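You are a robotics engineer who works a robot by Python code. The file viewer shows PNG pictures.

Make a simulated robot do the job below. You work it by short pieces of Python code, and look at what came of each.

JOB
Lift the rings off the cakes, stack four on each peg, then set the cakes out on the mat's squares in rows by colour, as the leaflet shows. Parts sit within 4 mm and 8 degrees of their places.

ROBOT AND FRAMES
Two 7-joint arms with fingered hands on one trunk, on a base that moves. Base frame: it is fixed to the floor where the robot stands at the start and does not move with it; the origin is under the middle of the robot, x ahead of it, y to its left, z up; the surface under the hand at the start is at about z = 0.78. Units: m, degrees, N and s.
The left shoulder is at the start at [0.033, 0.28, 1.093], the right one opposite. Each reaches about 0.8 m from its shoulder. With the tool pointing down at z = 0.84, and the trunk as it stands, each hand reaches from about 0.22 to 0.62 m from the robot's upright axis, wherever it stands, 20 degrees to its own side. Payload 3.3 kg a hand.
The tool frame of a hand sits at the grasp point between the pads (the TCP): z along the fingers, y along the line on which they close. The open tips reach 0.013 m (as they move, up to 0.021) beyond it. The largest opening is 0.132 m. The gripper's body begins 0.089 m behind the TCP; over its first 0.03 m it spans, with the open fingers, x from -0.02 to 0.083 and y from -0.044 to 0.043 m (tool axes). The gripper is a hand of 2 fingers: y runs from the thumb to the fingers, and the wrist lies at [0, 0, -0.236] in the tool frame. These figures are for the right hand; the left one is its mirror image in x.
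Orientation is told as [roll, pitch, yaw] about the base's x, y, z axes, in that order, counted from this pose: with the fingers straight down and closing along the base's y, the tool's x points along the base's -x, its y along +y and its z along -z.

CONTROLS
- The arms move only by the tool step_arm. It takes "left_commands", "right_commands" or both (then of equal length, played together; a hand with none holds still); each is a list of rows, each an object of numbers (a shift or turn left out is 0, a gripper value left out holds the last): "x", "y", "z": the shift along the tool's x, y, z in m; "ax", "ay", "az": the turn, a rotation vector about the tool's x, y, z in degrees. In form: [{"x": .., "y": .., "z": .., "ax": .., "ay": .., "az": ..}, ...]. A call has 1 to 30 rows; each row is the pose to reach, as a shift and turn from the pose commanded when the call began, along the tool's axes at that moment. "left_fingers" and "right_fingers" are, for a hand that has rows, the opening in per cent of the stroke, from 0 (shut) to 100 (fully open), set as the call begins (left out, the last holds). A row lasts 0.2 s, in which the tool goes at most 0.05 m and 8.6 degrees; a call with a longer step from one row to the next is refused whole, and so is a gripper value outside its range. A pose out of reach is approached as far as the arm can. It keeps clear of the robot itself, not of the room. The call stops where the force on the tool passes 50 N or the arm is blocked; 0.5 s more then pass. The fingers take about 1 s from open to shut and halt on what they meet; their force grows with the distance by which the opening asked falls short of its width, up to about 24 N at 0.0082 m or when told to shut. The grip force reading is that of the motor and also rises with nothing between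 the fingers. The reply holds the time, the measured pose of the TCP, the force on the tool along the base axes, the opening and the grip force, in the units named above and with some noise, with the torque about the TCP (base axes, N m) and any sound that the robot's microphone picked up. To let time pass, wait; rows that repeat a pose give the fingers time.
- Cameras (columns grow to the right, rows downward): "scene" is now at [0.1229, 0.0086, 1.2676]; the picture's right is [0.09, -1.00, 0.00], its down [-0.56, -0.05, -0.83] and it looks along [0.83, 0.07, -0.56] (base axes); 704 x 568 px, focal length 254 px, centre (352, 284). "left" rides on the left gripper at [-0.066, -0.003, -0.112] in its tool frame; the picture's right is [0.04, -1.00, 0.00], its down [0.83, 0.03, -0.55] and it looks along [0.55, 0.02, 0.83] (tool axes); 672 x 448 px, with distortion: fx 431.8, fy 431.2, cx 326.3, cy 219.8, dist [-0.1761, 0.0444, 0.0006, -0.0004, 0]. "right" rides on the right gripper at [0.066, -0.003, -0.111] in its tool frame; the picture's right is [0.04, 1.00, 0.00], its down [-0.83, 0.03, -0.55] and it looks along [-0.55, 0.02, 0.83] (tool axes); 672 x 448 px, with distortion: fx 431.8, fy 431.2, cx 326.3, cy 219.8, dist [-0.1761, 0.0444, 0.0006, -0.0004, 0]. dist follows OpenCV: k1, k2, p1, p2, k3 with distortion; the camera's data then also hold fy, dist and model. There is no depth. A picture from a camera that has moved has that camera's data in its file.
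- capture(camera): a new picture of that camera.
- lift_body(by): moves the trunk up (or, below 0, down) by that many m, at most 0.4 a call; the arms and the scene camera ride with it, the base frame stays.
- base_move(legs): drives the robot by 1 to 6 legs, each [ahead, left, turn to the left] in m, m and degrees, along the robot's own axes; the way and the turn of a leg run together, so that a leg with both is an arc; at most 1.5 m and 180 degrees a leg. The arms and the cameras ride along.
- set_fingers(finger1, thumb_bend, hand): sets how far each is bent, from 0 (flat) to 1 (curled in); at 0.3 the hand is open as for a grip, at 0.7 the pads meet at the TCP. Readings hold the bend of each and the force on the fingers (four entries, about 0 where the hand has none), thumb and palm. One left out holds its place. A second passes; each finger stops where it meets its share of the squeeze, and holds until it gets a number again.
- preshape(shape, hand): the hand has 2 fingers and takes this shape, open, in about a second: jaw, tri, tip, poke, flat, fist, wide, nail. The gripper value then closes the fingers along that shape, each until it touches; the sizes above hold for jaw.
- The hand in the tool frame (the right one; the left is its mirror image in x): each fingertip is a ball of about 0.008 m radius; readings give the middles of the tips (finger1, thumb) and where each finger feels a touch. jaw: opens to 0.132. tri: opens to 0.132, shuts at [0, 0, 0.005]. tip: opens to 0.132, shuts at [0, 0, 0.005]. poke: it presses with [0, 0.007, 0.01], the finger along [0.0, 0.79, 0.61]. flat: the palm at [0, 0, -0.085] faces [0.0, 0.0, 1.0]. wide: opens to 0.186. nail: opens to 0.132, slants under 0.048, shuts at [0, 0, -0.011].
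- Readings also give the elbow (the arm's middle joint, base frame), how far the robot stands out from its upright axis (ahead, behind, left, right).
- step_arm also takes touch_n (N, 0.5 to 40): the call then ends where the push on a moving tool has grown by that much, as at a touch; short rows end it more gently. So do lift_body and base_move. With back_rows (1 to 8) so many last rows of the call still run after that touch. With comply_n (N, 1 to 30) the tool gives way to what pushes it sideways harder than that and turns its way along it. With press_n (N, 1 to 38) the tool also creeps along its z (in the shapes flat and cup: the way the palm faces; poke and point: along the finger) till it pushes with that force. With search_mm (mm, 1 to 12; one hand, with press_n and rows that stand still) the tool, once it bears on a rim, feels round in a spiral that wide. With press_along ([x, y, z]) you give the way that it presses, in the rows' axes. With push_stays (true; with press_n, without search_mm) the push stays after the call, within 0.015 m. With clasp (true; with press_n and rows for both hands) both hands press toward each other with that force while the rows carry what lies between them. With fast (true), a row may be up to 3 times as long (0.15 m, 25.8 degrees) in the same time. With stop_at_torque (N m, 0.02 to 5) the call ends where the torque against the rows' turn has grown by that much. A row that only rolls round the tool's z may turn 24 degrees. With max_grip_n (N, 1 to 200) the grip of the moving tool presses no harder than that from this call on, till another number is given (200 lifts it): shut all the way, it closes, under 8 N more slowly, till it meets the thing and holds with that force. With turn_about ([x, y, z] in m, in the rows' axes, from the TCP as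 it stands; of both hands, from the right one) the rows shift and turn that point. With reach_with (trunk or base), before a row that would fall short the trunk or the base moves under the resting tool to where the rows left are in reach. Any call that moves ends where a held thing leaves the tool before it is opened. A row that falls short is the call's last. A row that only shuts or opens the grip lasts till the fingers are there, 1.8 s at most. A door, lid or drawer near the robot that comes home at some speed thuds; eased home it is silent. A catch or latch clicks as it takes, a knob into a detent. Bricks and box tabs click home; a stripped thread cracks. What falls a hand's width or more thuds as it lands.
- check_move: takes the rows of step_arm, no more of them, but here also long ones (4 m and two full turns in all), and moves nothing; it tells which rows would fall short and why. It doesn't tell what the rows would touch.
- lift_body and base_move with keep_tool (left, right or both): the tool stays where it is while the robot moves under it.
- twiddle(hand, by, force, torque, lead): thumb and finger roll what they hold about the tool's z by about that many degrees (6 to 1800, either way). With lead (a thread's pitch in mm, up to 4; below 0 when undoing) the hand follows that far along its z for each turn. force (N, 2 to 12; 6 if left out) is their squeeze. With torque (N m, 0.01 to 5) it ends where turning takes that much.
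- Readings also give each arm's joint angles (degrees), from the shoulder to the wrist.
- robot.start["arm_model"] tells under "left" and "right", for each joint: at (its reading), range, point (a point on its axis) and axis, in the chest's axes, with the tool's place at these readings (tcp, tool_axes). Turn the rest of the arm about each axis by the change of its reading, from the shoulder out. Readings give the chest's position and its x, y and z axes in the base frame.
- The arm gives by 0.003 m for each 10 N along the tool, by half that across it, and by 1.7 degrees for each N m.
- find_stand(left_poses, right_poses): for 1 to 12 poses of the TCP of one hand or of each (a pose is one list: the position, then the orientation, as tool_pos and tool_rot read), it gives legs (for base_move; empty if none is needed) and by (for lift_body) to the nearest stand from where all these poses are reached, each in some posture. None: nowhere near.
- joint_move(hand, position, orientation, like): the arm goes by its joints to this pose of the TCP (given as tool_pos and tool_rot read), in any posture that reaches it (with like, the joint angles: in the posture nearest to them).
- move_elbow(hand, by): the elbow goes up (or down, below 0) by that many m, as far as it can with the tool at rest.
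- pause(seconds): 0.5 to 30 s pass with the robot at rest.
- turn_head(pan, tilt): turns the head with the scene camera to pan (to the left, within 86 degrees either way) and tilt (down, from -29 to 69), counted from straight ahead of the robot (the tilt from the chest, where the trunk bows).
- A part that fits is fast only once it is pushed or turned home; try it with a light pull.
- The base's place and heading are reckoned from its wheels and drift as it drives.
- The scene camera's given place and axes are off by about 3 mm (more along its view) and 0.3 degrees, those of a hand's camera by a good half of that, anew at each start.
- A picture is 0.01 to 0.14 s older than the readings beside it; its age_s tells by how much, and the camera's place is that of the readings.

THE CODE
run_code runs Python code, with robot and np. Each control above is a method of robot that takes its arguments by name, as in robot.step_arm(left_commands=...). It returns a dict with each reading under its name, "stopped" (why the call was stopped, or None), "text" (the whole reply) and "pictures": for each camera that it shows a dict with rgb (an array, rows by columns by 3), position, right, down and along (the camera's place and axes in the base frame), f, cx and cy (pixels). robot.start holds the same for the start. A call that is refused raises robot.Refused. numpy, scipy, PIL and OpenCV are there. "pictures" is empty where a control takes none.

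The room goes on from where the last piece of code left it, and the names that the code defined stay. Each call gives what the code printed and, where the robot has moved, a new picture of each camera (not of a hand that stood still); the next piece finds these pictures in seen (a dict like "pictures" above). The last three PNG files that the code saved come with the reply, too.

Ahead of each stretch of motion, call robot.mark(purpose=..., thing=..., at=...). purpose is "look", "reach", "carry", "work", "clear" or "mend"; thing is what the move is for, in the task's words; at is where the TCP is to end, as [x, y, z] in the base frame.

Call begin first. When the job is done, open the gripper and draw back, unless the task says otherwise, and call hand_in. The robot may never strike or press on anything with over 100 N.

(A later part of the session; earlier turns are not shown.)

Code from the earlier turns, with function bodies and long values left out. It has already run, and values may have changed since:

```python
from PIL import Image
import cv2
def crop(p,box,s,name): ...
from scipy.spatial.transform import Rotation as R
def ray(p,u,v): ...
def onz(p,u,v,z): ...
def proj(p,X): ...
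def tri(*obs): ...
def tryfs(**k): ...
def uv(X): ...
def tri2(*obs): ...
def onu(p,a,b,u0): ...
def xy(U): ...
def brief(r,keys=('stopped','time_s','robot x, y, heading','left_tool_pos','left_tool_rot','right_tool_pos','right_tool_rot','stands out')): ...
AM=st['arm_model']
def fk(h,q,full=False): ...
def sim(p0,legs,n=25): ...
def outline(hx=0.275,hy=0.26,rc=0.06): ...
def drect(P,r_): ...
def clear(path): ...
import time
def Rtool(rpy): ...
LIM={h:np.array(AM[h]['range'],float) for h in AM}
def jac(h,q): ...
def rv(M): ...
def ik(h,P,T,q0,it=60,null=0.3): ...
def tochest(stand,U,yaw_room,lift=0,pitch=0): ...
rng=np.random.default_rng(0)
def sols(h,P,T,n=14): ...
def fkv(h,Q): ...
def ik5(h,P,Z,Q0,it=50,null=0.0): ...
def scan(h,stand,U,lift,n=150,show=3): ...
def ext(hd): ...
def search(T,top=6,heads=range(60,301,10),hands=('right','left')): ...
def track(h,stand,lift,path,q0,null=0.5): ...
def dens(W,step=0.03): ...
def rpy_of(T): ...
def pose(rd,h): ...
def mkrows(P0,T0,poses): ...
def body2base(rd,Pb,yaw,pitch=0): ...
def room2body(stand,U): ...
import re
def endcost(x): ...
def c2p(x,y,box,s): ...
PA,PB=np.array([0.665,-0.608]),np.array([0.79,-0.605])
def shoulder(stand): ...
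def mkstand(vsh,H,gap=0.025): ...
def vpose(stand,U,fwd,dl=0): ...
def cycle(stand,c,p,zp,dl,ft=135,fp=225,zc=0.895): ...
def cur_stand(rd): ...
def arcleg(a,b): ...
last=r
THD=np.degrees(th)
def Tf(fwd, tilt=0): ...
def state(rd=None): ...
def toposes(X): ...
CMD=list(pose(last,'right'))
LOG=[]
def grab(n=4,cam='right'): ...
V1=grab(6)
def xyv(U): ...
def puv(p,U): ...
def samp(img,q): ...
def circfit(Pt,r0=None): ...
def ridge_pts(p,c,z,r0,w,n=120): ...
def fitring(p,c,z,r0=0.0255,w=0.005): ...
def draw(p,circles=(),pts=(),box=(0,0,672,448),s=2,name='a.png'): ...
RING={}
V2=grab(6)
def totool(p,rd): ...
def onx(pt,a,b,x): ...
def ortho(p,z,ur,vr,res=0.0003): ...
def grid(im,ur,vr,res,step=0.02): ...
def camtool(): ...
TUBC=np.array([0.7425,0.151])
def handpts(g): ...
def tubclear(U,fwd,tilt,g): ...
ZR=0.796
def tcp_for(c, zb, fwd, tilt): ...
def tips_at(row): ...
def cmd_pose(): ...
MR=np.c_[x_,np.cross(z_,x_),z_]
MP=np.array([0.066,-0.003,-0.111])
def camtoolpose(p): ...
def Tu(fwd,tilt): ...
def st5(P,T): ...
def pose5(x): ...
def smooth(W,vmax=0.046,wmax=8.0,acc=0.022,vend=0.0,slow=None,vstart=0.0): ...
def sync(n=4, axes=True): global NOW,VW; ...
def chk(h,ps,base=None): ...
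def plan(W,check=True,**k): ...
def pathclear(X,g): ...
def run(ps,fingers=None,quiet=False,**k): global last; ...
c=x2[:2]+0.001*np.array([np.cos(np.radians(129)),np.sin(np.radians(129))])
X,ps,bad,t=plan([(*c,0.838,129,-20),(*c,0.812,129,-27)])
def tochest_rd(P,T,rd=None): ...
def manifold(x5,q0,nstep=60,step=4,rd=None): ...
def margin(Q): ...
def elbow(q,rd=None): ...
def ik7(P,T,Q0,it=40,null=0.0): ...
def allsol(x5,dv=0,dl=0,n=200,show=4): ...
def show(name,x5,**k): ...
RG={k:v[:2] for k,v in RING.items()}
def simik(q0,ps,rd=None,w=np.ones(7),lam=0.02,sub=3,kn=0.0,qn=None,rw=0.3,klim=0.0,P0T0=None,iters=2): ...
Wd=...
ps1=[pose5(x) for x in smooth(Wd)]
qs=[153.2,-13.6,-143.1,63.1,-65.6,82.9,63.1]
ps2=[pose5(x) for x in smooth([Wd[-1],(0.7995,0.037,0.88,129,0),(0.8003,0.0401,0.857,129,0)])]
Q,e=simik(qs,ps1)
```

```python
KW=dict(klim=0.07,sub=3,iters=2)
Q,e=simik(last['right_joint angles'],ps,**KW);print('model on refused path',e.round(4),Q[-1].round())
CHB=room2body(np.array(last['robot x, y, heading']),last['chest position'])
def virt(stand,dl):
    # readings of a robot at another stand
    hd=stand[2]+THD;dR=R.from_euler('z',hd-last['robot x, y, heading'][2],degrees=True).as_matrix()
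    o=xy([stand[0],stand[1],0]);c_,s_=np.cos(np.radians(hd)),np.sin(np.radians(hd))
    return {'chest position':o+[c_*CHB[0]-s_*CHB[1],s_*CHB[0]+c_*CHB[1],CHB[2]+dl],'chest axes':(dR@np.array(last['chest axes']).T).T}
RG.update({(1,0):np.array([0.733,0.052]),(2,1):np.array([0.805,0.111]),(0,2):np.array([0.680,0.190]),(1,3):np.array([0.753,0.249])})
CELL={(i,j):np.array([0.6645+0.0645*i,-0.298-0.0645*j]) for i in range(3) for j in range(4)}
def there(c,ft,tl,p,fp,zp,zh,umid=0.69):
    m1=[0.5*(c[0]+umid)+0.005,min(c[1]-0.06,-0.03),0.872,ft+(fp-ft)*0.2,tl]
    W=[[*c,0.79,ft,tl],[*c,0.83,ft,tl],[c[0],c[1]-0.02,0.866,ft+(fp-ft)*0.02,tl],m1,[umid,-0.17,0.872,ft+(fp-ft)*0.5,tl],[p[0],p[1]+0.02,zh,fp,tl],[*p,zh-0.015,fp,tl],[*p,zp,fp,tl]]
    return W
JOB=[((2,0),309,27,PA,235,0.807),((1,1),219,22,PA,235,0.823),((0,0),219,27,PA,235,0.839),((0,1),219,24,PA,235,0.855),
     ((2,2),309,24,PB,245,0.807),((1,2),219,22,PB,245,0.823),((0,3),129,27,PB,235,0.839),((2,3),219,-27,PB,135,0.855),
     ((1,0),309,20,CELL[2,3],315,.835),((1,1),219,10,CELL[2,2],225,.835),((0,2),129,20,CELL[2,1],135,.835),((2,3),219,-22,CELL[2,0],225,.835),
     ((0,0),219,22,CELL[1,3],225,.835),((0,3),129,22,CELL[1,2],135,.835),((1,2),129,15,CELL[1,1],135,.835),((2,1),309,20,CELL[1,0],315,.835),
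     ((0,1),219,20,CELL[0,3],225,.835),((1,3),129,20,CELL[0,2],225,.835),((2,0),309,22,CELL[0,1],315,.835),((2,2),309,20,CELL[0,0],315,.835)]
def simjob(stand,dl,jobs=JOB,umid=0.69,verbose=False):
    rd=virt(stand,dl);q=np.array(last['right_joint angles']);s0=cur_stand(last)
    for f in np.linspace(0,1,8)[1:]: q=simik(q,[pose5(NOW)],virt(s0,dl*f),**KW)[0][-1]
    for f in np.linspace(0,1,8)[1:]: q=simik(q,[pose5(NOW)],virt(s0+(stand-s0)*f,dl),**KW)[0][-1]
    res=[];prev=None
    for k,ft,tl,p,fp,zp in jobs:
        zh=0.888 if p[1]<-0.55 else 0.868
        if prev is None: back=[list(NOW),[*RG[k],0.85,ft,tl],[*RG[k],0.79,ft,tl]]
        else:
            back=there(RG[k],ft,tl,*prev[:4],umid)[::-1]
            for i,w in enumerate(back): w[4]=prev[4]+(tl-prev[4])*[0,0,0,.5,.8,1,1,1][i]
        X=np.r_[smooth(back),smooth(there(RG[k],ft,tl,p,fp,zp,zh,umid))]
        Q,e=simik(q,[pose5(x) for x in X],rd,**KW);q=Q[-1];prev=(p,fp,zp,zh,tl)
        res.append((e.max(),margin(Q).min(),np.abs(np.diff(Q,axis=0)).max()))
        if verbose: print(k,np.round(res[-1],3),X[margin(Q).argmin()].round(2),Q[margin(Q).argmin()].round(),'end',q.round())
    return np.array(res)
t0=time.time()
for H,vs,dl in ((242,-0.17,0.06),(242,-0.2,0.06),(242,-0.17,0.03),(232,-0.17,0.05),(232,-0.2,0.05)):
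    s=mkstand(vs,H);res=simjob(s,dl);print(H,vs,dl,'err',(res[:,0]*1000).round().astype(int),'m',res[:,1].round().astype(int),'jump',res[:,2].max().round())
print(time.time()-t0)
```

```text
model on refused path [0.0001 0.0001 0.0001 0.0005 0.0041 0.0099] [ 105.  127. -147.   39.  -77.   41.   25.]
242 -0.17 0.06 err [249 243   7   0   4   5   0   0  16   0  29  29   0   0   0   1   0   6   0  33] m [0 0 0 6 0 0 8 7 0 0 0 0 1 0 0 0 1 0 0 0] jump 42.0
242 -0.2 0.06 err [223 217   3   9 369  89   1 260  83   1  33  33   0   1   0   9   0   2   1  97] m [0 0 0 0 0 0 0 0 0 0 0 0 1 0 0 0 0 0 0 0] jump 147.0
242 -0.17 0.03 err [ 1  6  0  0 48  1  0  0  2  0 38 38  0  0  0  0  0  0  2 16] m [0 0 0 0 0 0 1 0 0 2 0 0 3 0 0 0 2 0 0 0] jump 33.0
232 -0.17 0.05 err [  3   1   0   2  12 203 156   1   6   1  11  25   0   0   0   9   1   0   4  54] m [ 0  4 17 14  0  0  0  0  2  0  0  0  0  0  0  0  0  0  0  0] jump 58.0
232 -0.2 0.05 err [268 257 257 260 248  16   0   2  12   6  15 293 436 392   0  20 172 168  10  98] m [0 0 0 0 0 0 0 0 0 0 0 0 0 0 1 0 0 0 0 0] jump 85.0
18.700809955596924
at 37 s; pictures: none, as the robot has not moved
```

```python
res=simjob(mkstand(-0.17,242),0.06,verbose=True)
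res=simjob(mkstand(-0.17,232),0.05,verbose=True)
```

```text
(2, 0) [ 0.249  0.    22.888] [  0.8    0.04   0.85 192.76   9.39] [  77.  143. -147.  118.  -15.  -16.    6.] end [ 170.  147. -147.  107.  -74.  -35.  -22.]
(1, 1) [ 0.243  0.    15.19 ] [  0.66  -0.61   0.82 235.    27.  ] [ 170.  147. -147.  105.  -72.  -33.  -24.] end [  73.   25. -115.   47.  -38.   -5.   36.]
(0, 0) [ 0.007  0.    33.948] [  0.68  -0.02   0.87 221.74  26.16] [  47.  110. -147.  107.   34.   -3.    1.] end [ 54.  33. -65.  57. -45. -33.   6.]
(0, 1) [ 0.     5.955 20.904] [  0.67   0.12   0.84 219.03  24.  ] [ -33.   71. -121.   50.   78.  -15.   46.] end [ 54.  31. -56.  54. -52. -36.   3.]
(2, 2) [ 0.004  0.    41.672] [  0.81   0.18   0.84 308.89  24.  ] [-66.  54. -40.  29.  42.  66. -64.] end [ 44.  27. -60.  71. -46. -45.   3.]
(1, 2) [ 0.005  0.    24.213] [  0.74   0.11   0.87 220.71  22.07] [ -37.   77. -116.   77.   84.  -13.   22.] end [ 49.  27. -63.  71. -54. -43.  11.]
(0, 3) [ 0.     7.738 13.301] [  0.78  -0.52   0.89 242.32  22.12] [ 47.  43. -58. 102. -76. -46.  39.] end [ 55.  29. -77.  79. -52. -47.  34.]
(2, 3) [ 0.     7.233 20.319] [  0.69  -0.18   0.87 175.91 -27.  ] [ 32.  80. -61.  69. -77.  23.  49.] end [ 63.  28. -74.  44. -62.   6. 116.]
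(1, 0) [ 0.016  0.    42.432] [  0.73   0.05   0.84 308.71  20.  ] [  40.   99. -147.   81.   24.   34.  -67.] end [ 47.  46. -61.  80. -66. -11. -54.]
(1, 1) [ 0.     0.027 17.273] [  0.78  -0.36   0.87 224.78  10.  ] [ 39.  60. -59. 121. -84. -38.  69.] end [ 53.  48. -80. 105. -73. -37.  65.]
(0, 2) [ 0.029  0.    25.514] [  0.69  -0.19   0.87 132.4   20.  ] [ 47.  76. -79. 117. -84. -33. 153.] end [  69.   35. -106.   95.  -84.  -23.  172.]
(2, 3) [ 0.029  0.    22.5  ] [  0.79  -0.36   0.85 135.    20.  ] [  72.   36. -107.   97.  -84.  -20.  172.] end [  79.   53. -121.   94.  -62.    9.   57.]
(0, 0) [ 0.     0.518 16.265] [  0.67   0.06   0.8  219.    22.  ] [ 103.  139. -146.   78.  -22.   11.  -31.] end [  78.   43. -120.   96.  -43.  -33.   64.]
(0, 3) [ 0.     0.    17.329] [  0.69   0.18   0.87 134.35  22.  ] [  70.  126. -147.   94.  -10.  -13.   74.] end [  80.   23. -124.   73.  -72.   -6.  160.]
(1, 2) [ 0.     0.427 13.775] [  0.75   0.18   0.8  129.    15.  ] [  97.  143. -147.   83.  -28.  -12.   55.] end [  79.   43. -119.   94.  -69.  -16.  160.]
(2, 1) [ 0.001  0.    23.242] [  0.79   0.05   0.87 294.97  19.73] [  66.  125. -147.   95.   -9.   28.  -83.] end [  83.   79. -133.   99.  -30.    8.  -56.]
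(0, 1) [ 0.     0.556 15.018] [  0.67   0.12   0.8  219.    20.  ] [ 106.  138. -146.   62.  -28.   23.  -39.] end [  79.   46. -120.   83.  -40.  -20.   53.]
(1, 3) [ 0.006  0.    12.725] [  0.75   0.12   0.87 137.25  20.  ] [  67.  130. -147.  112.   -7.  -25.   71.] end [  74.   59. -113.   95.  -39.  -27.   46.]
(2, 0) [ 0.    0.   40.62] [  0.8    0.04   0.84 308.88  22.  ] [  86.  128. -147.   85.  -37.   28. -109.] end [  79.   65. -126.   74.  -32.   25.  -56.]
(2, 2) [ 0.033  0.    34.198] [  0.81   0.14   0.87 309.2   20.01] [  86.  132. -147.   67.  -46.   39. -128.] end [  82.   75. -131.   82.  -31.   21.  -61.]
(2, 0) [ 0.003  0.    38.107] [  0.8    0.04   0.85 255.56  18.91] [  54.  114. -147.   99.   15.   18.  -41.] end [ 60.  20. -79.  40. -39. -21.   1.]
(1, 1) [ 0.001  4.355 19.237] [  0.74   0.09   0.87 219.54  22.03] [  17.   97. -143.   88.   57.    3.   14.] end [ 61.  15. -63.  29. -47. -26. -12.]
(0, 0) [ 0.    16.639 18.064] [  0.67  -0.48   0.88 234.02  22.31] [ 49.  48. -54.  87. -67. -35.  17.] end [ 57.  23. -64.  49. -45. -32.  -5.]
(0, 1) [ 0.002 13.893 24.18 ] [  0.67   0.12   0.84 219.03  24.  ] [ -14.   80. -126.   48.   70.   -0.   46.] end [ 60.  22. -60.  45. -52. -33.  -5.]
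(2, 2) [ 0.012  0.    57.572] [  0.81   0.15   0.87 307.    24.  ] [ -66.   71.    1.   35.  -59.   62. -141.] end [ 46.  21. -61.  68. -48. -44.  -3.]
(1, 2) [ 0.203  0.    29.53 ] [  0.73  -0.34   0.88 239.22  22.  ] [-66. 129.   6. 120.  -6. -27.  35.] end [-66. 147.  50. 112. -51. -17.  59.]
(0, 3) [ 0.156  0.    12.967] [  0.79  -0.6    0.84 245.    22.  ] [-66. 147.  39. 112. -34. -14.  56.] end [ 53.  23. -70.  76. -53. -48.  21.]
(2, 3) [ 0.001  0.    16.802] [  0.72  -0.1    0.87 191.25 -27.  ] [ 52.  77. -82.  66. -84.  17.  26.] end [ 73.  17. -97.  36. -56.  24. 120.]
(1, 0) [ 0.006  2.229 49.824] [  0.73   0.05   0.8  309.    20.  ] [  39.   86. -145.   61.   28.   42.  -61.] end [ 60.  40. -79.  75. -63.  -3. -56.]
(1, 1) [ 0.001  0.    29.824] [  0.74   0.12   0.84 219.11  10.  ] [  52.  107. -147.   85.   14.   15.    2.] end [ 59.  44. -84. 101. -73. -34.  58.]
(0, 2) [ 0.011  0.    17.081] [  0.69  -0.19   0.87 132.4   20.  ] [ 65.  70. -93. 111. -84. -30. 144.] end [  78.   27. -116.   97.  -80.  -19.  171.]
(2, 3) [ 0.025  0.    34.25 ] [  0.79  -0.36   0.85 135.    20.  ] [  78.   29. -112.   99.  -84.  -19.  172.] end [  78.   46. -115.   86.  -71.    9.   47.]
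(0, 0) [ 0.    0.21 19.19] [  0.69  -0.2    0.87 222.32  22.  ] [ 117.  111. -147.  119.  -42.  -28.    7.] end [  80.   37. -119.   92.  -43.  -29.   57.]
(0, 3) [ 0.     0.288 23.387] [  0.69   0.26   0.84 129.12  22.  ] [  97.  122. -147.   63.  -28.   -1.   56.] end [  82.   16. -126.   68.  -71.   -4.  154.]
(1, 2) [ 0.     0.397 12.719] [  0.75   0.18   0.8  129.    15.  ] [  97.  128. -147.   80.  -31.   -9.   59.] end [  83.   36. -121.   90.  -68.  -13.  153.]
(2, 1) [ 0.009  0.    49.067] [  0.8    0.11   0.84 308.64  20.  ] [  76.  113. -147.   74.  -27.   39. -108.] end [  82.   70. -125.   91.  -37.   14.  -61.]
(0, 1) [ 0.001  0.    19.718] [  0.67   0.12   0.8  219.    20.  ] [ 115.  125. -147.   53.  -38.   23.  -45.] end [  81.   38. -119.   77.  -41.  -15.   46.]
(1, 3) [ 0.     0.374 17.731] [  0.75   0.25   0.84 129.22  20.  ] [  84.  128. -147.   79.  -19.   -3.   61.] end [  78.   51. -115.   90.  -40.  -22.   41.]
(2, 0) [ 0.004  0.    38.952] [  0.8    0.05   0.8  309.    22.  ] [  41.   90. -147.   76.   25.   35.  -70.] end [ 59.  52. -75.  49. -69.  14. -89.]
(2, 2) [ 0.054  0.    56.925] [  0.81   0.14   0.87 309.2   20.01] [  67.  113. -147.   71.  -19.   47. -106.] end [  81.   64. -125.   71.  -40.   27.  -68.]
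at 37 s; pictures: none, as the robot has not moved
```

```python
def simjob2(stand,dl,jobs=JOB,umid=0.66,verbose=False,KW=KW):
    rd=virt(stand,dl);k,ft,tl=jobs[0][:3]
    P,T=tochest_rd(*pose5([*RG[k],0.86,ft,tl]),rd)
    Q0=np.tile([-10,20,90,80,0,-80,0.],(12,1));Q0[:,6]=np.linspace(-165,165,12)
    Q,e=ik7(P,T,Q0,40);Q,e=ik7(P,T,Q,40,null=0.3);q=Q[np.argmin(e*1e4-margin(Q)+np.abs(Q[:,1]-20))]
    if verbose: print('start',q.round())
    res=[];prev=None
    for k,ft,tl,p,fp,zp in jobs:
        zh=0.888 if p[1]<-0.55 else 0.868
        if prev is None: back=[[*RG[k],0.86,ft,tl],[*RG[k],0.79,ft,tl]]
        else:
            back=there(RG[k],ft,tl,*prev[:4],umid)[::-1]
            for i,w in enumerate(back): w[4]=prev[4]+(tl-prev[4])*[0,0,0,.5,.8,1,1,1][i]
        X=np.r_[smooth(back),smooth(there(RG[k],ft,tl,p,fp,zp,zh,umid))]
        Q,e=simik(q,[pose5(x) for x in X],rd,**KW);q=Q[-1];prev=(p,fp,zp,zh,tl)
        res.append((e.max(),margin(Q).min(),np.abs(np.diff(Q,axis=0)).max()))
        if verbose: print(k,np.round(res[-1],3),X[margin(Q).argmin()].round(2),Q[margin(Q).argmin()].round(),'end',q.round())
    return np.array(res)
JOB2=[((2,0),219,27,PA,235,0.807)]+JOB[1:]
for H,vs,dl in ((242,-0.17,0.06),(242,-0.17,0.1),(232,-0.17,0.05),(232,-0.17,0.08)):
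    s=mkstand(vs,H);res=simjob2(s,dl,JOB2);print(H,vs,dl,'err',(res[:,0]*1000).round().astype(int),'m',res[:,1].round().astype(int),'jump',res[:,2].max().round())
res=simjob2(mkstand(-0.17,232),0.06,JOB2,verbose=True)
```

```text
242 -0.17 0.06 err [ 0  0  0  0  3  5  0  1 11  0 29 29  0  0  0  1  0  6  0 34] m [ 8  2 10  9  0  0  8  0  0  0  0  0  1  0  0  0  1  0  0  0] jump 43.0
242 -0.17 0.1 err [  2  73  42  42 179 163 162 486 489  40 183 180  42 160 231 101   4  66  53  26] m [0 0 0 0 0 0 0 0 0 0 0 0 0 0 0 0 0 0 0 0] jump 344.0
232 -0.17 0.05 err [  0   0   0   1  15 204 157   2   6   1  12  22   0   0   0   8   1   0   5  54] m [ 9  3 10 15  0  0  0  0  2  0  0  0  0  0  1  0  0  0  0  0] jump 54.0
232 -0.17 0.08 err [  0   1   0   2  23   3   0   3   5   1   2   2 207 250 248   4   3   0   1 110] m [12  5  6  8  0  1 11  0  0  1  0  0  0  0  0  0 16 22 11  0] jump 59.0
start [-58.  10.  76.  98. -72.  -9. -61.]
(2, 0) [ 0.     9.578 11.847] [  0.8    0.05   0.85 219.    27.  ] [-56.  10.  75.  96. -71.  -9. -63.] end [ 46.  15. -38.  39. -32. -39. -37.]
(1, 1) [ 0.     3.667 16.117] [  0.74   0.09   0.87 219.56  22.03] [-62.  28.  71.  83. -69.  -5. -57.] end [ 55.  13. -44.  28. -41. -37. -30.]
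(0, 0) [ 0.001 10.692 24.626] [  0.66  -0.48   0.88 234.03  22.3 ] [ 37.  39. -29.  82. -73. -46.   3.] end [ 51.  21. -49.  47. -42. -38. -18.]
(0, 1) [ 0.001 17.13  20.968] [  0.66  -0.49   0.89 234.26  24.  ] [ 42.  42. -41.  82. -67. -42.   6.] end [ 56.  20. -51.  43. -49. -38. -14.]
(2, 2) [ 0.016  0.    49.032] [  0.81   0.15   0.87 307.16  24.  ] [ -66.   71.  -12.   39.  -30.   68. -117.] end [ 44.  20. -57.  66. -45. -45.  -9.]
(1, 2) [ 0.224  0.    34.192] [  0.7   -0.32   0.88 238.22  22.  ] [-66. 121.   6. 115.  -7. -22.  28.] end [-66. 147.  52. 112. -55. -17.  60.]
(0, 3) [ 0.171  0.    13.061] [  0.79  -0.6    0.84 245.    22.  ] [-66. 147.  42. 112. -38. -15.  57.] end [ 48.  22. -64.  75. -50. -51.  13.]
(2, 3) [ 0.002  0.    23.76 ] [  0.71  -0.08   0.87 194.44 -27.  ] [ 53.  75. -85.  58. -84.  17.  18.] end [ 71.  14. -96.  29. -57.  24. 116.]
(1, 0) [ 0.004  0.    49.07 ] [  0.73   0.05   0.84 308.7   20.  ] [  69.   98. -147.   68.  -12.   44.  -88.] end [ 61.  40. -83.  73. -60.  -2. -56.]
(1, 1) [ 0.004  0.    24.986] [  0.74   0.12   0.84 219.14  10.  ] [  43.  101. -147.   83.   24.   13.   10.] end [ 55.  43. -80.  99. -72. -36.  55.]
(0, 2) [ 0.008  0.    17.318] [  0.67  -0.2    0.87 132.61  20.  ] [ 57.  68. -82. 102. -84. -32. 136.] end [  77.   26. -117.   95.  -78.  -20.  170.]
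(2, 3) [ 0.008  0.    48.482] [  0.79  -0.36   0.85 135.    20.  ] [  79.   27. -117.   98.  -80.  -18.  172.] end [  76.   45. -114.   84.  -70.    9.   46.]
(0, 0) [ 0.199  0.    25.533] [  0.66  -0.2    0.87 222.37  22.  ] [ 149.  131. -147.  109.  -70.  -34.   -8.] end [ 170.  147. -147.  111.  -84.  -34.  -11.]
(0, 3) [ 0.195  0.    21.377] [  0.73  -0.49   0.85 225.    22.  ] [ 170.  147. -147.  112.  -84.  -34.  -10.] end [  80.   15. -125.   66.  -71.   -5.  152.]
(1, 2) [ 0.     0.568 16.812] [  0.75   0.18   0.8  129.    15.  ] [ 102.  130. -146.   77.  -33.  -10.   54.] end [  81.   35. -121.   88.  -67.  -14.  152.]
(2, 1) [ 0.015  0.    46.541] [  0.8    0.11   0.84 308.63  20.  ] [  86.  116. -147.   72.  -40.   36. -116.] end [  79.   69. -123.   90.  -36.   14.  -62.]
(0, 1) [ 0.2    0.    25.578] [  0.67   0.12   0.84 219.1   20.  ] [ 101.  123. -147.   63.  -25.   26.  -31.] end [ 170.  147. -147.  108.  -81.  -36.  -15.]
(1, 3) [ 0.196  0.    24.59 ] [  0.66  -0.49   0.85 225.    20.  ] [ 170.  147. -147.  109.  -80.  -36.  -15.] end [  77.   50. -117.   88.  -37.  -21.   41.]
(2, 0) [ 0.002  1.815 43.355] [  0.8    0.04   0.84 308.86  22.  ] [  64.  104. -145.   82.   -9.   36.  -91.] end [ 59.  51. -78.  47. -67.  16. -90.]
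(2, 2) [ 0.061  0.    53.549] [  0.8    0.11   0.87 309.38  20.06] [  45.  102. -147.   75.   16.   43.  -81.] end [  78.   62. -123.   69.  -39.   27.  -69.]
at 37 s; pictures: none, as the robot has not moved
```

```python
def vmap(ps,stand,dl):
    rd=virt(stand,dl);rc=virt(cur_stand(last),0)
    A=np.array(rc['chest axes']).T;Bm=np.array(rd['chest axes']).T
    Rr=R.from_euler('z',cur_stand(last)[2]-stand[2],degrees=True).as_matrix()
    return [(rc['chest position']+Rr@(P-rd['chest position']),Rr@T) for P,T in ps]
def coarse(W):
    # waypoints, split so that no turn between rows is over 60 degrees
    o=[np.array(W[0],float)]
    for w in W[1:]:
        w=np.array(w,float);n=int(np.ceil(abs(w[3]-o[-1][3])/60+1e-9)) or 1;a=o[-1]
        o+=[a+(w-a)*k/n for k in range(1,n+1)]
    return o
def realcycle(job,stand,dl,umid=0.68):
    k,ft,tl,p,fp,zp=job;zh=0.888 if p[1]<-0.55 else 0.868
    W=there(RG[k],ft,tl,p,fp,zp,zh,umid);W=[W[i] for i in(0,2,3,4,5,7)]
    seq=coarse([NOW,[*RG[k],0.86,ft,tl]]+W+W[::-1][1:]+W[1:])[:30]
    bad,t=chk('right',vmap([pose5(x) for x in seq],stand,dl))
    m=re.search(r'\(row \d+: (.*?)\(1 is.*?short by ([\d.]+) m and ([\d.]+)',t)
    return bad,(seq[bad[0]-1].round(2).tolist(),m.groups() if m else t[:120]) if bad else None
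t0=time.time()
JA=[((1,1),129,24,PA,231,0.807),((1,2),129,24,PA,231,0.823),((0,1),129,24,PA,231,0.839),((0,0),219,27,PA,231,0.855)]
JB=[((2,0),309,27,PB,248,0.807),((2,2),309,24,PB,248,0.823),((0,3),129,27,PB,248,0.839),((2,3),219,-27,PB,100,0.855)]
for H,dl in ((242,0.09),(232,0.09)):
    for J,vs in ((JA,-0.21),(JB,-0.13)):
        for j in J: print(H,dl,vs,j[0],*realcycle(j,mkstand(vs,H),dl))
print(time.time()-t0)
```

```text
242 0.09 -0.21 (1, 1) [3, 4, 7, 8, 9, 10, 13, 14, 17, 18] ([0.74, 0.12, 0.79, 129.0, 24.0], ('joint 2, 3 at its end ', '0.052', '0.0'))
242 0.09 -0.21 (1, 2) [3, 4, 7, 8, 9, 10, 13, 14, 17, 18] ([0.75, 0.18, 0.79, 129.0, 24.0], ('joint 2, 3 at its end ', '0.07', '0.0'))
242 0.09 -0.21 (0, 1) [7, 8, 9, 10, 17, 18] ([0.66, -0.59, 0.89, 231.0, 24.0], ('joint 2, 3 at its end ', '0.348', '43.0'))
242 0.09 -0.21 (0, 0) [8, 9, 10, 11, 18, 19] ([0.66, -0.59, 0.89, 231.0, 27.0], ('joint 2, 3 at its end ', '0.274', '4.0'))
242 0.09 -0.13 (2, 0) [3, 4, 5, 6, 9, 10, 11, 12, 15, 16, 19, 20] ([0.8, 0.04, 0.86, 249.0, 17.91], ('joint 2, 3 at its end ', '0.003', '57.0'))
242 0.09 -0.13 (2, 2) [3, 4, 5, 6, 9, 10, 11, 12, 15, 16, 19, 20] ([0.81, 0.13, 0.86, 249.0, 15.91], ('joint 2, 3 at its end ', '0.047', '61.0'))
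242 0.09 -0.13 (0, 3) [6, 7, 8, 9, 10, 11, 16, 17, 18] ([0.68, -0.17, 0.87, 188.5, 27.0], ('joint 2, 3 at its end ', '0.083', '21.0'))
242 0.09 -0.13 (2, 3) [6, 7, 8, 9, 10, 11] ([0.75, -0.03, 0.87, 195.2, -27.0], ('joint 3, 5 at its end ', '0.098', '8.0'))
232 0.09 -0.21 (1, 1) [] None
232 0.09 -0.21 (1, 2) [] None
232 0.09 -0.21 (0, 1) [] None
232 0.09 -0.21 (0, 0) [] None
232 0.09 -0.13 (2, 0) [4, 5, 6, 7, 14, 15, 16, 17] ([0.8, 0.05, 0.86, 309.0, 27.0], ('joint 3, 7 at its end ', '0.002', '96.0'))
232 0.09 -0.13 (2, 2) [4, 5, 6, 7, 14, 15, 16, 17] ([0.81, 0.18, 0.86, 309.0, 24.0], ('joint 3, 7 at its end ', '0.015', '95.0'))
232 0.09 -0.13 (0, 3) [] None
232 0.09 -0.13 (2, 3) [] None
22.123425483703613
at 37 s; pictures: scene
```

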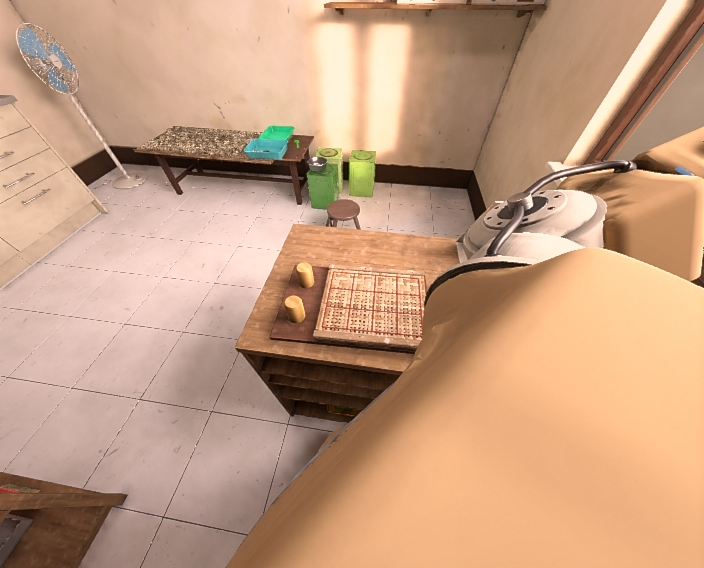

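```python
def leftproxy(seq,stand,dl):
    ps=vmap([pose5(x) for x in seq],stand,dl)
    x,y,hd=last['robot x, y, heading'];Rb=R.from_euler('z',hd,degrees=True).as_matrix();o=np.array([x,y,0])
    My=Rb@np.diag([1,-1,1])@Rb.T;Mx=np.diag([-1,1,1])
    pl=[(o+My@(P-o),My@T@Mx) for P,T in ps]
    P0,T0=pose(last,'left')
    pre=[(P0+[0,0,-0.1],R.from_euler('z',a,degrees=True).as_matrix()@T0) for a in (PRE*60,PRE*120)]
    bad,t=chk('left',pre+pl,base=(P0,T0));return [b-2 for b in bad],t
def proxycycle(job,stand,dl,umid=0.68):
    k,ft,tl,p,fp,zp=job;zh=0.888 if p[1]<-0.55 else 0.868
    W=there(RG[k],ft,tl,p,fp,zp,zh,umid);W=[W[i] for i in(0,2,3,4,5,7)]
    seq=coarse([[0.75,-0.45,0.9,225,tl]]+W[::-1][2:]+W[1:]+W[::-1][1:])[:28]
    bad,t=leftproxy(seq,stand,dl)
    m=re.search(r'\(row \d+: (.*?)\(1 is.*?short by ([\d.]+) m and ([\d.]+)',t)
    return bad,(seq[max(bad[0]-1,0)].round(2).tolist(),m.groups() if m else t[:160]) if bad else None
for PRE in (1,-1): print(PRE,proxycycle(JA[0],mkstand(-0.21,232),0.06))
```

```text
1 ([1, 2, 3, 4, 5, 6, 7, 8, 9, 10, 11, 12, 13, 14, 15], ([0.75, -0.45, 0.9, 225.0, 24.0], ('joint 3, 7 at its end ', '0.09', '78.0')))
-1 ([0, 1, 2, 3, 4, 5, 6, 7, 8, 9, 10, 11, 12, 13, 14, 15], ([0.75, -0.45, 0.9, 225.0, 24.0], ('joint 3, 7 at its end ', '0.001', '30.0')))
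at 37 s; pictures: scene
```

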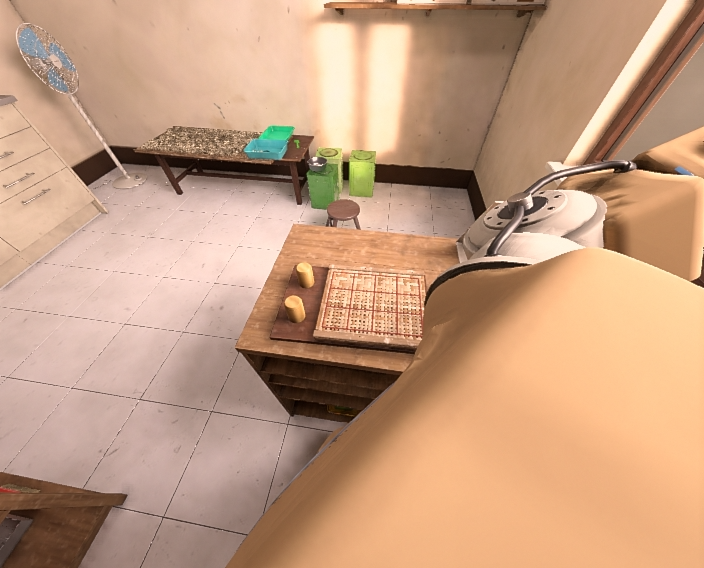

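```python
def mkrows(P0,T0,poses):
    rows=[];ap=np.zeros(3)
    for P,T in poses:
        d=T0.T@(np.array(P)-P0);a=R.from_matrix(T0.T@T).as_rotvec(degrees=True);n=np.linalg.norm(a)
        if n>1e-6:
            alt=a*(1-360/n)
            if np.linalg.norm(alt-ap)<np.linalg.norm(a-ap): a=alt
        ap=a
        rows.append(dict(x=float(d[0]),y=float(d[1]),z=float(d[2]),ax=float(a[0]),ay=float(a[1]),az=float(a[2])))
    return rows
for PRE in (1,-1):
    try: print(PRE,proxycycle(JA[0],mkstand(-0.21,232),0.06))
    except Exception as e: print(PRE,e)
P,T=fk('right',[100,30,-100,70,-50,20,40]);P2,T2=fk('left',[100,30,-100,70,-50,20,40]);print(P,P2,'\n',np.diag([1,-1,1])@T@np.diag([-1,1,1]),'\n',T2)
```

```text
1 ([], None)
-1 ([0, 1, 2, 3, 4, 5, 6, 7, 8, 9, 10, 11, 12, 13, 14, 15], ([0.75, -0.45, 0.9, 225.0, 24.0], ('joint 3, 7 at its end ', '0.001', '30.0')))
[ 0.5657 -0.1524 -0.197 ] [ 0.5656  0.1514 -0.1968] 
 [[ 0.9134 -0.2529  0.3191]
 [-0.0476 -0.8446 -0.5333]
 [ 0.4044  0.472  -0.7834]] 
 [[ 0.9134 -0.2529  0.3191]
 [-0.048  -0.845  -0.5326]
 [ 0.4044  0.4711 -0.7839]]
at 37 s; pictures: scene
```

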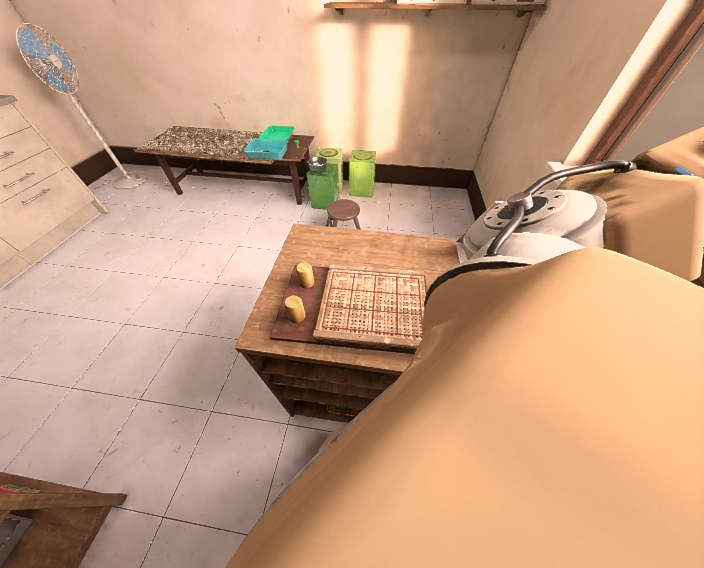

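```python
PRE=1
JR=[((1,2),129,24,PA,228,0.807),((0,0),219,27,PA,228,0.823),((0,3),129,27,PB,240,0.807),((2,0),309,27,PB,240,0.823),((2,0),129,-27,PB,100,0.823),((2,2),219,-24,PB,110,0.839),((2,3),219,-27,PB,110,0.855)]
t0=time.time()
for H in (218,226,234):
  for dl in (0.02,0.05,0.08):
    for vs in (-0.17,):
        o=[proxycycle(j,mkstand(vs,H),dl) for j in JR]
        print(H,dl,vs,[x[0] for x in o],flush=True)
print(time.time()-t0)
```

```text
218 0.02 -0.17 [[], [], [], [], [1, 2], [1, 2], [1, 2, 3, 9]]
218 0.05 -0.17 [[10], [], [], [], [1, 2], [1, 2], [1, 2, 3, 9]]
218 0.08 -0.17 [[10], [10], [], [], [1, 2], [1, 2], [1, 2, 3, 4, 6, 9, 13, 14, 16]]
226 0.02 -0.17 [[], [], [], [], [1, 2], [1], [1, 2]]
226 0.05 -0.17 [[], [9, 10, 11, 12], [9, 10, 11, 12], [], [1, 2], [1], [1, 2]]
226 0.08 -0.17 [[10], [], [], [], [1, 2], [1, 2], [1, 2]]
234 0.02 -0.17 [[], [], [], [], [1, 6], [], [1]]
234 0.05 -0.17 [[], [], [], [5, 9, 10, 11, 12, 15], [1, 2], [], [1]]
234 0.08 -0.17 [[], [], [], [], [1, 2], [1], [1, 2]]
54.7166645526886
at 37 s; pictures: scene
```

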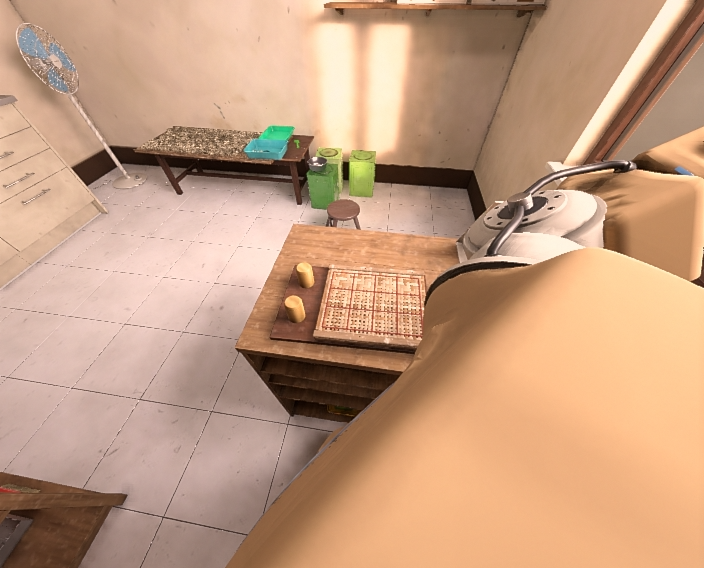

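```python
def proxycycle(job,stand,dl,umid=None):
    k,ft,tl,p,fp,zp=job;zh=0.888 if p[1]<-0.55 else 0.868
    umid=umid or (0.68 if tl>0 else 0.76)
    W=there(RG[k],ft,tl,p,fp,zp,zh,umid);W=[W[i] for i in(0,2,3,4,5,7)]
    seq=coarse([[0.78,-0.42,0.88,200,max(tl,0)]]+W[::-1][2:]+W[1:]+W[::-1][1:]+W[1:4])[:28]
    bad,t=leftproxy(seq,stand,dl)
    m=re.search(r'\(row \d+: (.*?)\(1 is.*?short by ([\d.]+) m and ([\d.]+)',t)
    return bad,(seq[max(bad[0]-1,0)].round(2).tolist(),m.groups() if m else t[:160]) if bad else None
JC=[((1,0),219,20,CELL[2,3],225,.835),((0,2),129,20,CELL[2,1],135,.835),((2,3),219,-18,CELL[2,0],225,.835),((0,3),129,22,CELL[1,0],135,.835),((2,1),309,15,CELL[1,2],225,.835),((1,3),129,20,CELL[0,3],225,.835),((2,0),309,20,CELL[0,1],225,.835)]
t0=time.time()
for H,dl,vs in ((210,0.0,-0.16),(210,0.03,-0.16),(216,0.0,-0.16),(216,0.03,-0.16),(222,0.0,-0.16),(222,0.03,-0.16)):
        o=[]
        for j in JR+JC:
            try:o.append(proxycycle(j,mkstand(vs,H),dl))
            except Exception as e:o.append((['x'],str(e)))
        print(H,dl,vs,[x[0] for x in o],flush=True)
        for j,x in zip(JR+JC,o):
            if x[0]: print('      ',j[0],x[1])
print(time.time()-t0)
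```

```text
210 0.0 -0.16 [[10], [], [], [], [], [], [], [], [], [], [], [], [], []]
       (1, 2) ([0.66, -0.61, 0.81, 228.0, 24.0], ('joint 3 at its end ', '0.007', '0.0'))
210 0.03 -0.16 [[10], [], [], [], [], [], [7, 8, 9, 10, 11, 12, 13, 14, 17, 18], [], [], [], [], [], [], []]
       (1, 2) ([0.66, -0.61, 0.81, 228.0, 24.0], ('joint 3 at its end ', '0.029', '0.0'))
       (2, 3) ([0.79, -0.03, 0.87, 197.2, -27.0], ('joint 4, 5 at its end ', '0.212', '17.0'))
216 0.0 -0.16 [[], [], [], [], [], [4, 7, 9, 10, 11, 12, 15], [], [], [], [4, 5, 7, 9, 10, 11, 12, 17, 18], [], [], [], []]
       (2, 2) ([0.81, 0.16, 0.87, 216.82, -24.0], ('joint 3, 5 at its end ', '0.092', '10.0'))
       (2, 3) ([0.82, 0.22, 0.87, 219.12, -18.0], ('joint 3, 5 at its end ', '0.228', '1.0'))
216 0.03 -0.16 [[10], [], [], [], [], [], [], [], [], [], [], [], [], []]
       (1, 2) ([0.66, -0.61, 0.81, 228.0, 24.0], ('joint 3 at its end ', '0.007', '0.0'))
222 0.0 -0.16 [[], [], [], [], [], [4, 5, 9, 10, 11, 12], [4, 5, 9, 10, 11, 12, 15], [], [], [3, 4, 5, 6, 7, 13, 14, 15, 16, 17], [], [], [], []]
       (2, 2) ([0.81, 0.16, 0.87, 216.82, -24.0], ('joint 3, 5 at its end ', '0.188', '20.0'))
       (2, 3) ([0.82, 0.22, 0.87, 216.82, -27.0], ('joint 3, 5 at its end ', '0.24', '19.0'))
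       (2, 3) ([0.79, -0.03, 0.87, 220.2, -18.0], ('joint 3, 5 at its end ', '0.026', '0.0'))
222 0.03 -0.16 [[], [], [], [], [], [], [], [], [], [], [], [], [], []]
57.18029713630676
at 37 s; pictures: scene
```

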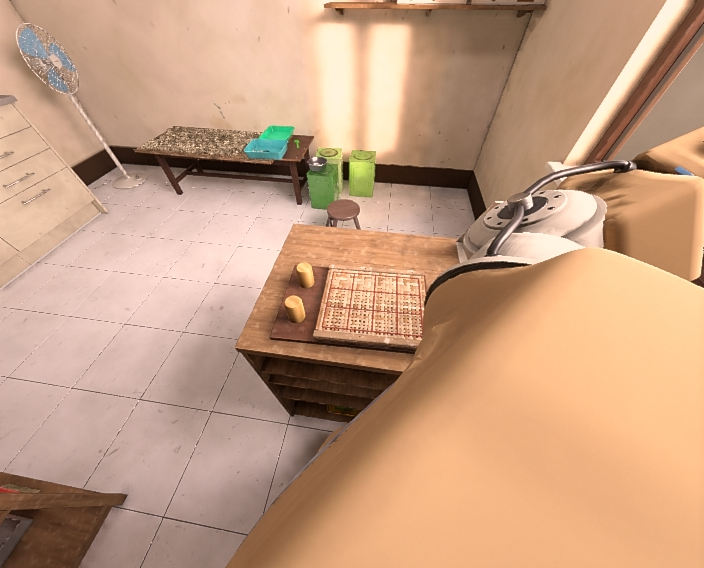

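```python
SW=mkstand(-0.17,221,gap=0.024);print(SW,cur_stand(last),shoulder(SW))
for j in [((2,0),129,-27,PB,100,0.807),((2,0),129,-27,PB,115,0.807),((1,1),129,24,PA,228,0.807)]:
    print(j[0],realcycle(j,SW,0.035,umid=0.76 if j[2]<0 else 0.68))
print([proxycycle(j,SW,0.035)[0] for j in JR+JC])
leg=arcleg(cur_stand(last),SW);print(leg,clear(sim(cur_stand(last),[leg])))
```

```text
[  1.2483  -0.3662 221.    ] [  1.2419  -0.3672 242.9   ] [ 1.0473 -0.17  ]
(2, 0) ([], None)
(2, 0) ([], None)
(1, 1) ([], None)
[[], [], [], [], [], [], [], [], [], [], [], [], [], []]
[-0.004731950712209671, 0.004451811455285662, -21.899999999999977] {'table': 0.022, 'shelf': 0.578, 'wall': 0.08, 'stool': 1.255, 'side': 1.466, 'lwall': 0.489, 'bin': 0.144, 'pedal': 0.167}
at 37 s; pictures: scene
```

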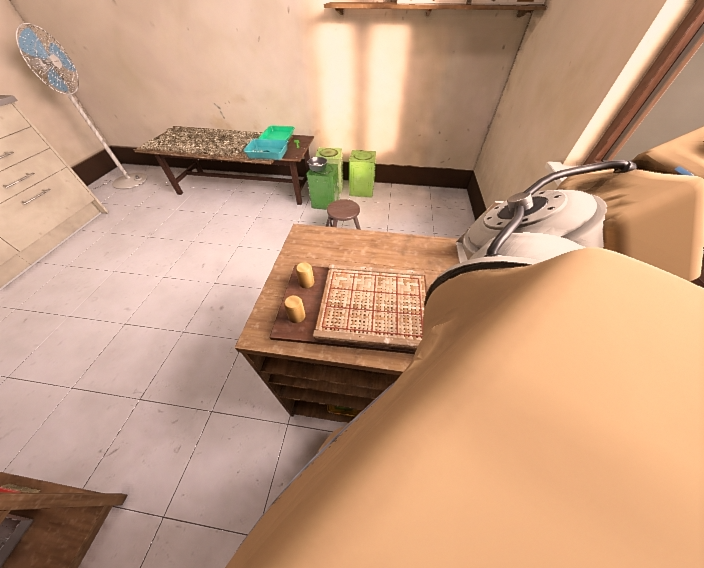

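```python
robot.mark(purpose="reach",thing="first ring (stand that allows the leaning grasp)",at=list(CMD[0]))
r=robot.lift_body(by=0.035,keep_tool='right');brief(r,('stopped','time_s','right_tool_pos','right_joint angles','chest position','right_finger_gap','right_fingertips'))
if r['stopped'] is None:
    r=robot.base_move(legs=[leg],keep_tool='right')
last=r;brief(r,('stopped','time_s','right_tool_pos','right_tool_rot','right_joint angles','chest position','chest axes','right_contact_force','right_elbow'))
print(cur_stand(r));V3=sync();print(NOW)
```

```text
stopped None
time_s 38.6
right_tool_pos [0.791, 0.1327, 0.8608]
right_joint angles [62.8, 134.3, -146.2, 102.1, -12.5, 7.2, 75.7]
chest position [1.2716, -0.2211, 1.2889]
right_finger_gap 0.0641
right_fingertips [[0.0, 0.0402, 0.0049], [0.001, -0.0408, 0.0045]]
stopped None
time_s 42.5
right_tool_pos [0.7885, 0.1291, 0.8611]
right_tool_rot [-0.1, 0.2, 135.8]
right_joint angles [52.5, 110.9, -106.8, 107.7, -35.9, -1.6, 85.9]
chest position [1.2754, -0.219, 1.2884]
chest axes [[-0.6688, -0.7434, -0.0097], [0.7434, -0.6688, 0.0021], [-0.0081, -0.0058, 1.0]]
right_contact_force [-0.1, -0.3, 0.3]
right_elbow [0.8935, 0.1916, 1.3302]
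[  1.2471  -0.3671 221.4   ]
[  0.7997   0.0366   0.8538 129.2561  -0.2165]
at 43 s; pictures: scene, right, left
```

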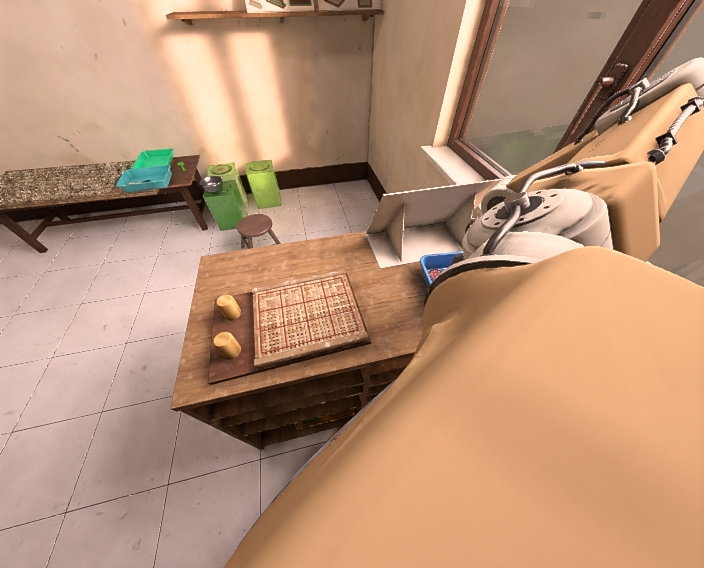

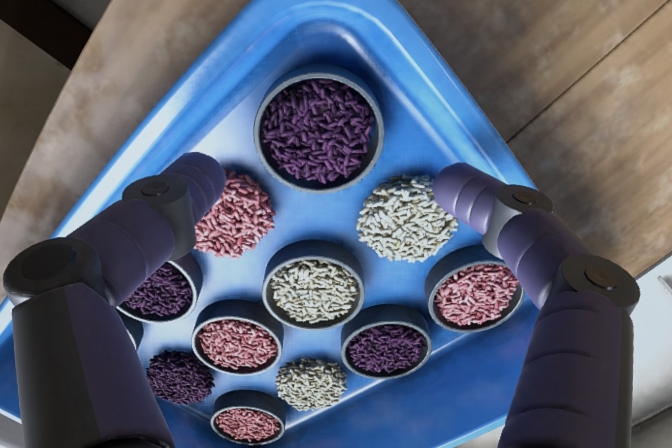

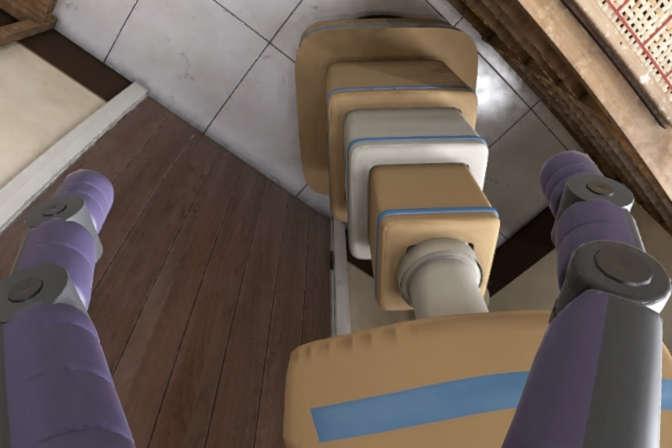

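```python
old={};new={}
for k in ((2,0),(1,1),(0,1),(1,2),(0,3),(0,0)):
    a,_,_,_=fitring(V2,RING[k],ZR,0.027);b,e,fr,q=fitring(V3,a,ZR,0.027);old[k]=a;new[k]=b;print(k,b,((b-a)*1000).round(2),round(fr,2))
dsh=np.mean([new[k][:2]-old[k][:2] for k in old],0)
TUBC=TUBC+np.mean([new[k][:2]-RING[k][:2] for k in old],0)
for k in RG: RG[k]=new[k][:2] if k in new else RG[k]+dsh+[0.001,0]
c=RG[(2,0)]+0.001*np.array([np.cos(np.radians(129)),np.sin(np.radians(129))])
X,ps,bad,t=plan([(*c,0.838,129,-20),(*c,0.811,129,-27)]);print(len(ps),t,pathclear(X,0.064))
assert not bad
robot.mark(purpose="reach",thing="first ring",at=list(pose5([*c,0.79,129,-27])[0]))
r=run(ps);V4=sync();print(NOW)
```

```text
(2, 0) [0.7982 0.0436 0.027 ] [-0.88 -2.11 -0.15] 1.0
(1, 1) [0.7395 0.1158 0.0269] [-0.79 -2.74 -0.14] 0.92
(0, 1) [0.6744 0.1223 0.0268] [-0.49 -3.09 -0.16] 0.96
(1, 2) [0.7461 0.1813 0.0269] [-1.11 -3.18 -0.19] 1.0
(0, 3) [0.6879 0.253  0.0266] [-0.9  -4.02 -0.23] 0.97
(0, 0) [0.6676 0.0571 0.0267] [-0.21 -2.67 -0.16] 0.91
6 every row is in reach [0.0047 0.0085]
t 44.7 stop None at [  0.7969   0.0444   0.8148 129.0457 -27.2001] err [-0.7  0.1  3.7] F [-0.1, -0.3, -0.6] gap 0.0642 grip 0.2 
   tips [[0.0, 0.0402, 0.0049], [0.001, -0.0408, 0.0045]] ff [0.0, 0.0, 0.1, 0.0, 0.0, 0.0] q [46.6, 89.3, -124.5, 63.9, -14.7, 51.9, 86.0] chest z 1.2884
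[  0.7977   0.0459   0.8127 129.0669 -27.0713]
at 45 s; pictures: scene, right
```

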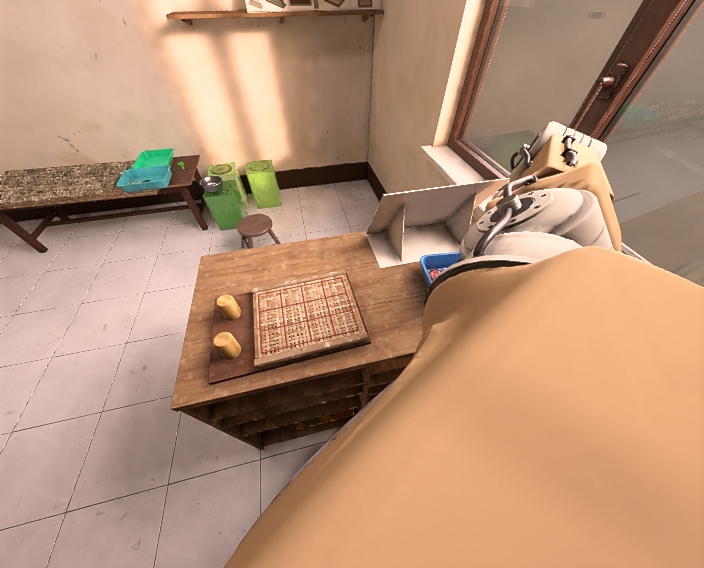

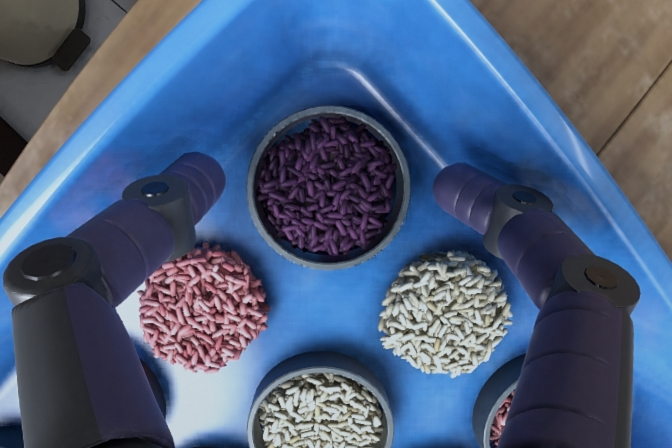

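```python
def fitring2(p,c,z,r0=0.027,w=0.005):
    x,e,fr,q=fitring(p,c,z,r0,w);return x,fr
for z in (0.792,0.796,0.80):
    for V in (V1,V2,V3,V4):
        c0=uv(onz(V,*puv(V,[[*RG[(2,0)],ZR]])[0],z));r0=0.027*(V['position'][2]-z)/(V['position'][2]-ZR)
        x,fr=fitring2(V,c0,z,r0);print(z,x,round(fr,2))
CT=dict(V4);CT['position']=MP.copy();CT['right'],CT['down'],CT['along']=MR.T
def drawtips(p,tips,box,s,name,cam=None,rad=0.008):
    cam=cam or CT
    im=np.array(Image.fromarray(p['rgb']).crop(box).resize((int((box[2]-box[0])*s),int((box[3]-box[1])*s)),Image.BICUBIC))
    for t_ in tips:
        t_=np.array(t_);d=t_-cam['position'];L=np.linalg.norm(d);d/=L;a=np.cross(d,[1,0,0]);a/=np.linalg.norm(a);b=np.cross(d,a)
        an=np.linspace(0,2*np.pi,50);q=proj(cam,t_+rad*(np.outer(np.cos(an),a)+np.outer(np.sin(an),b)))
        for w in (q+0.5-box[:2])*s-0.5: cv2.circle(im,(int(round(w[0])),int(round(w[1]))),1,(0,255,0),-1)
    Image.fromarray(im).save(name)
drawtips(V4,last['right_fingertips'],(140,90,520,290),4,'a.png')
```

```text
0.792 [0.7974 0.0471 0.0275] 1.0
0.792 [0.7979 0.047  0.0277] 1.0
0.792 [0.7971 0.0449 0.0276] 1.0
0.792 [0.7966 0.046  0.0281] 1.0
0.796 [0.7981 0.0455 0.0271] 1.0
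0.796 [0.799  0.0457 0.0271] 1.0
0.796 [0.7982 0.0436 0.027 ] 1.0
0.796 [0.7968 0.0459 0.0273] 1.0
0.8 [0.7987 0.044  0.0266] 1.0
0.8 [0.8001 0.0445 0.0265] 1.0
0.8 [0.7992 0.0423 0.0264] 1.0
0.8 [0.797  0.0458 0.0266] 1.0
at 45 s; pictures: a.png
```

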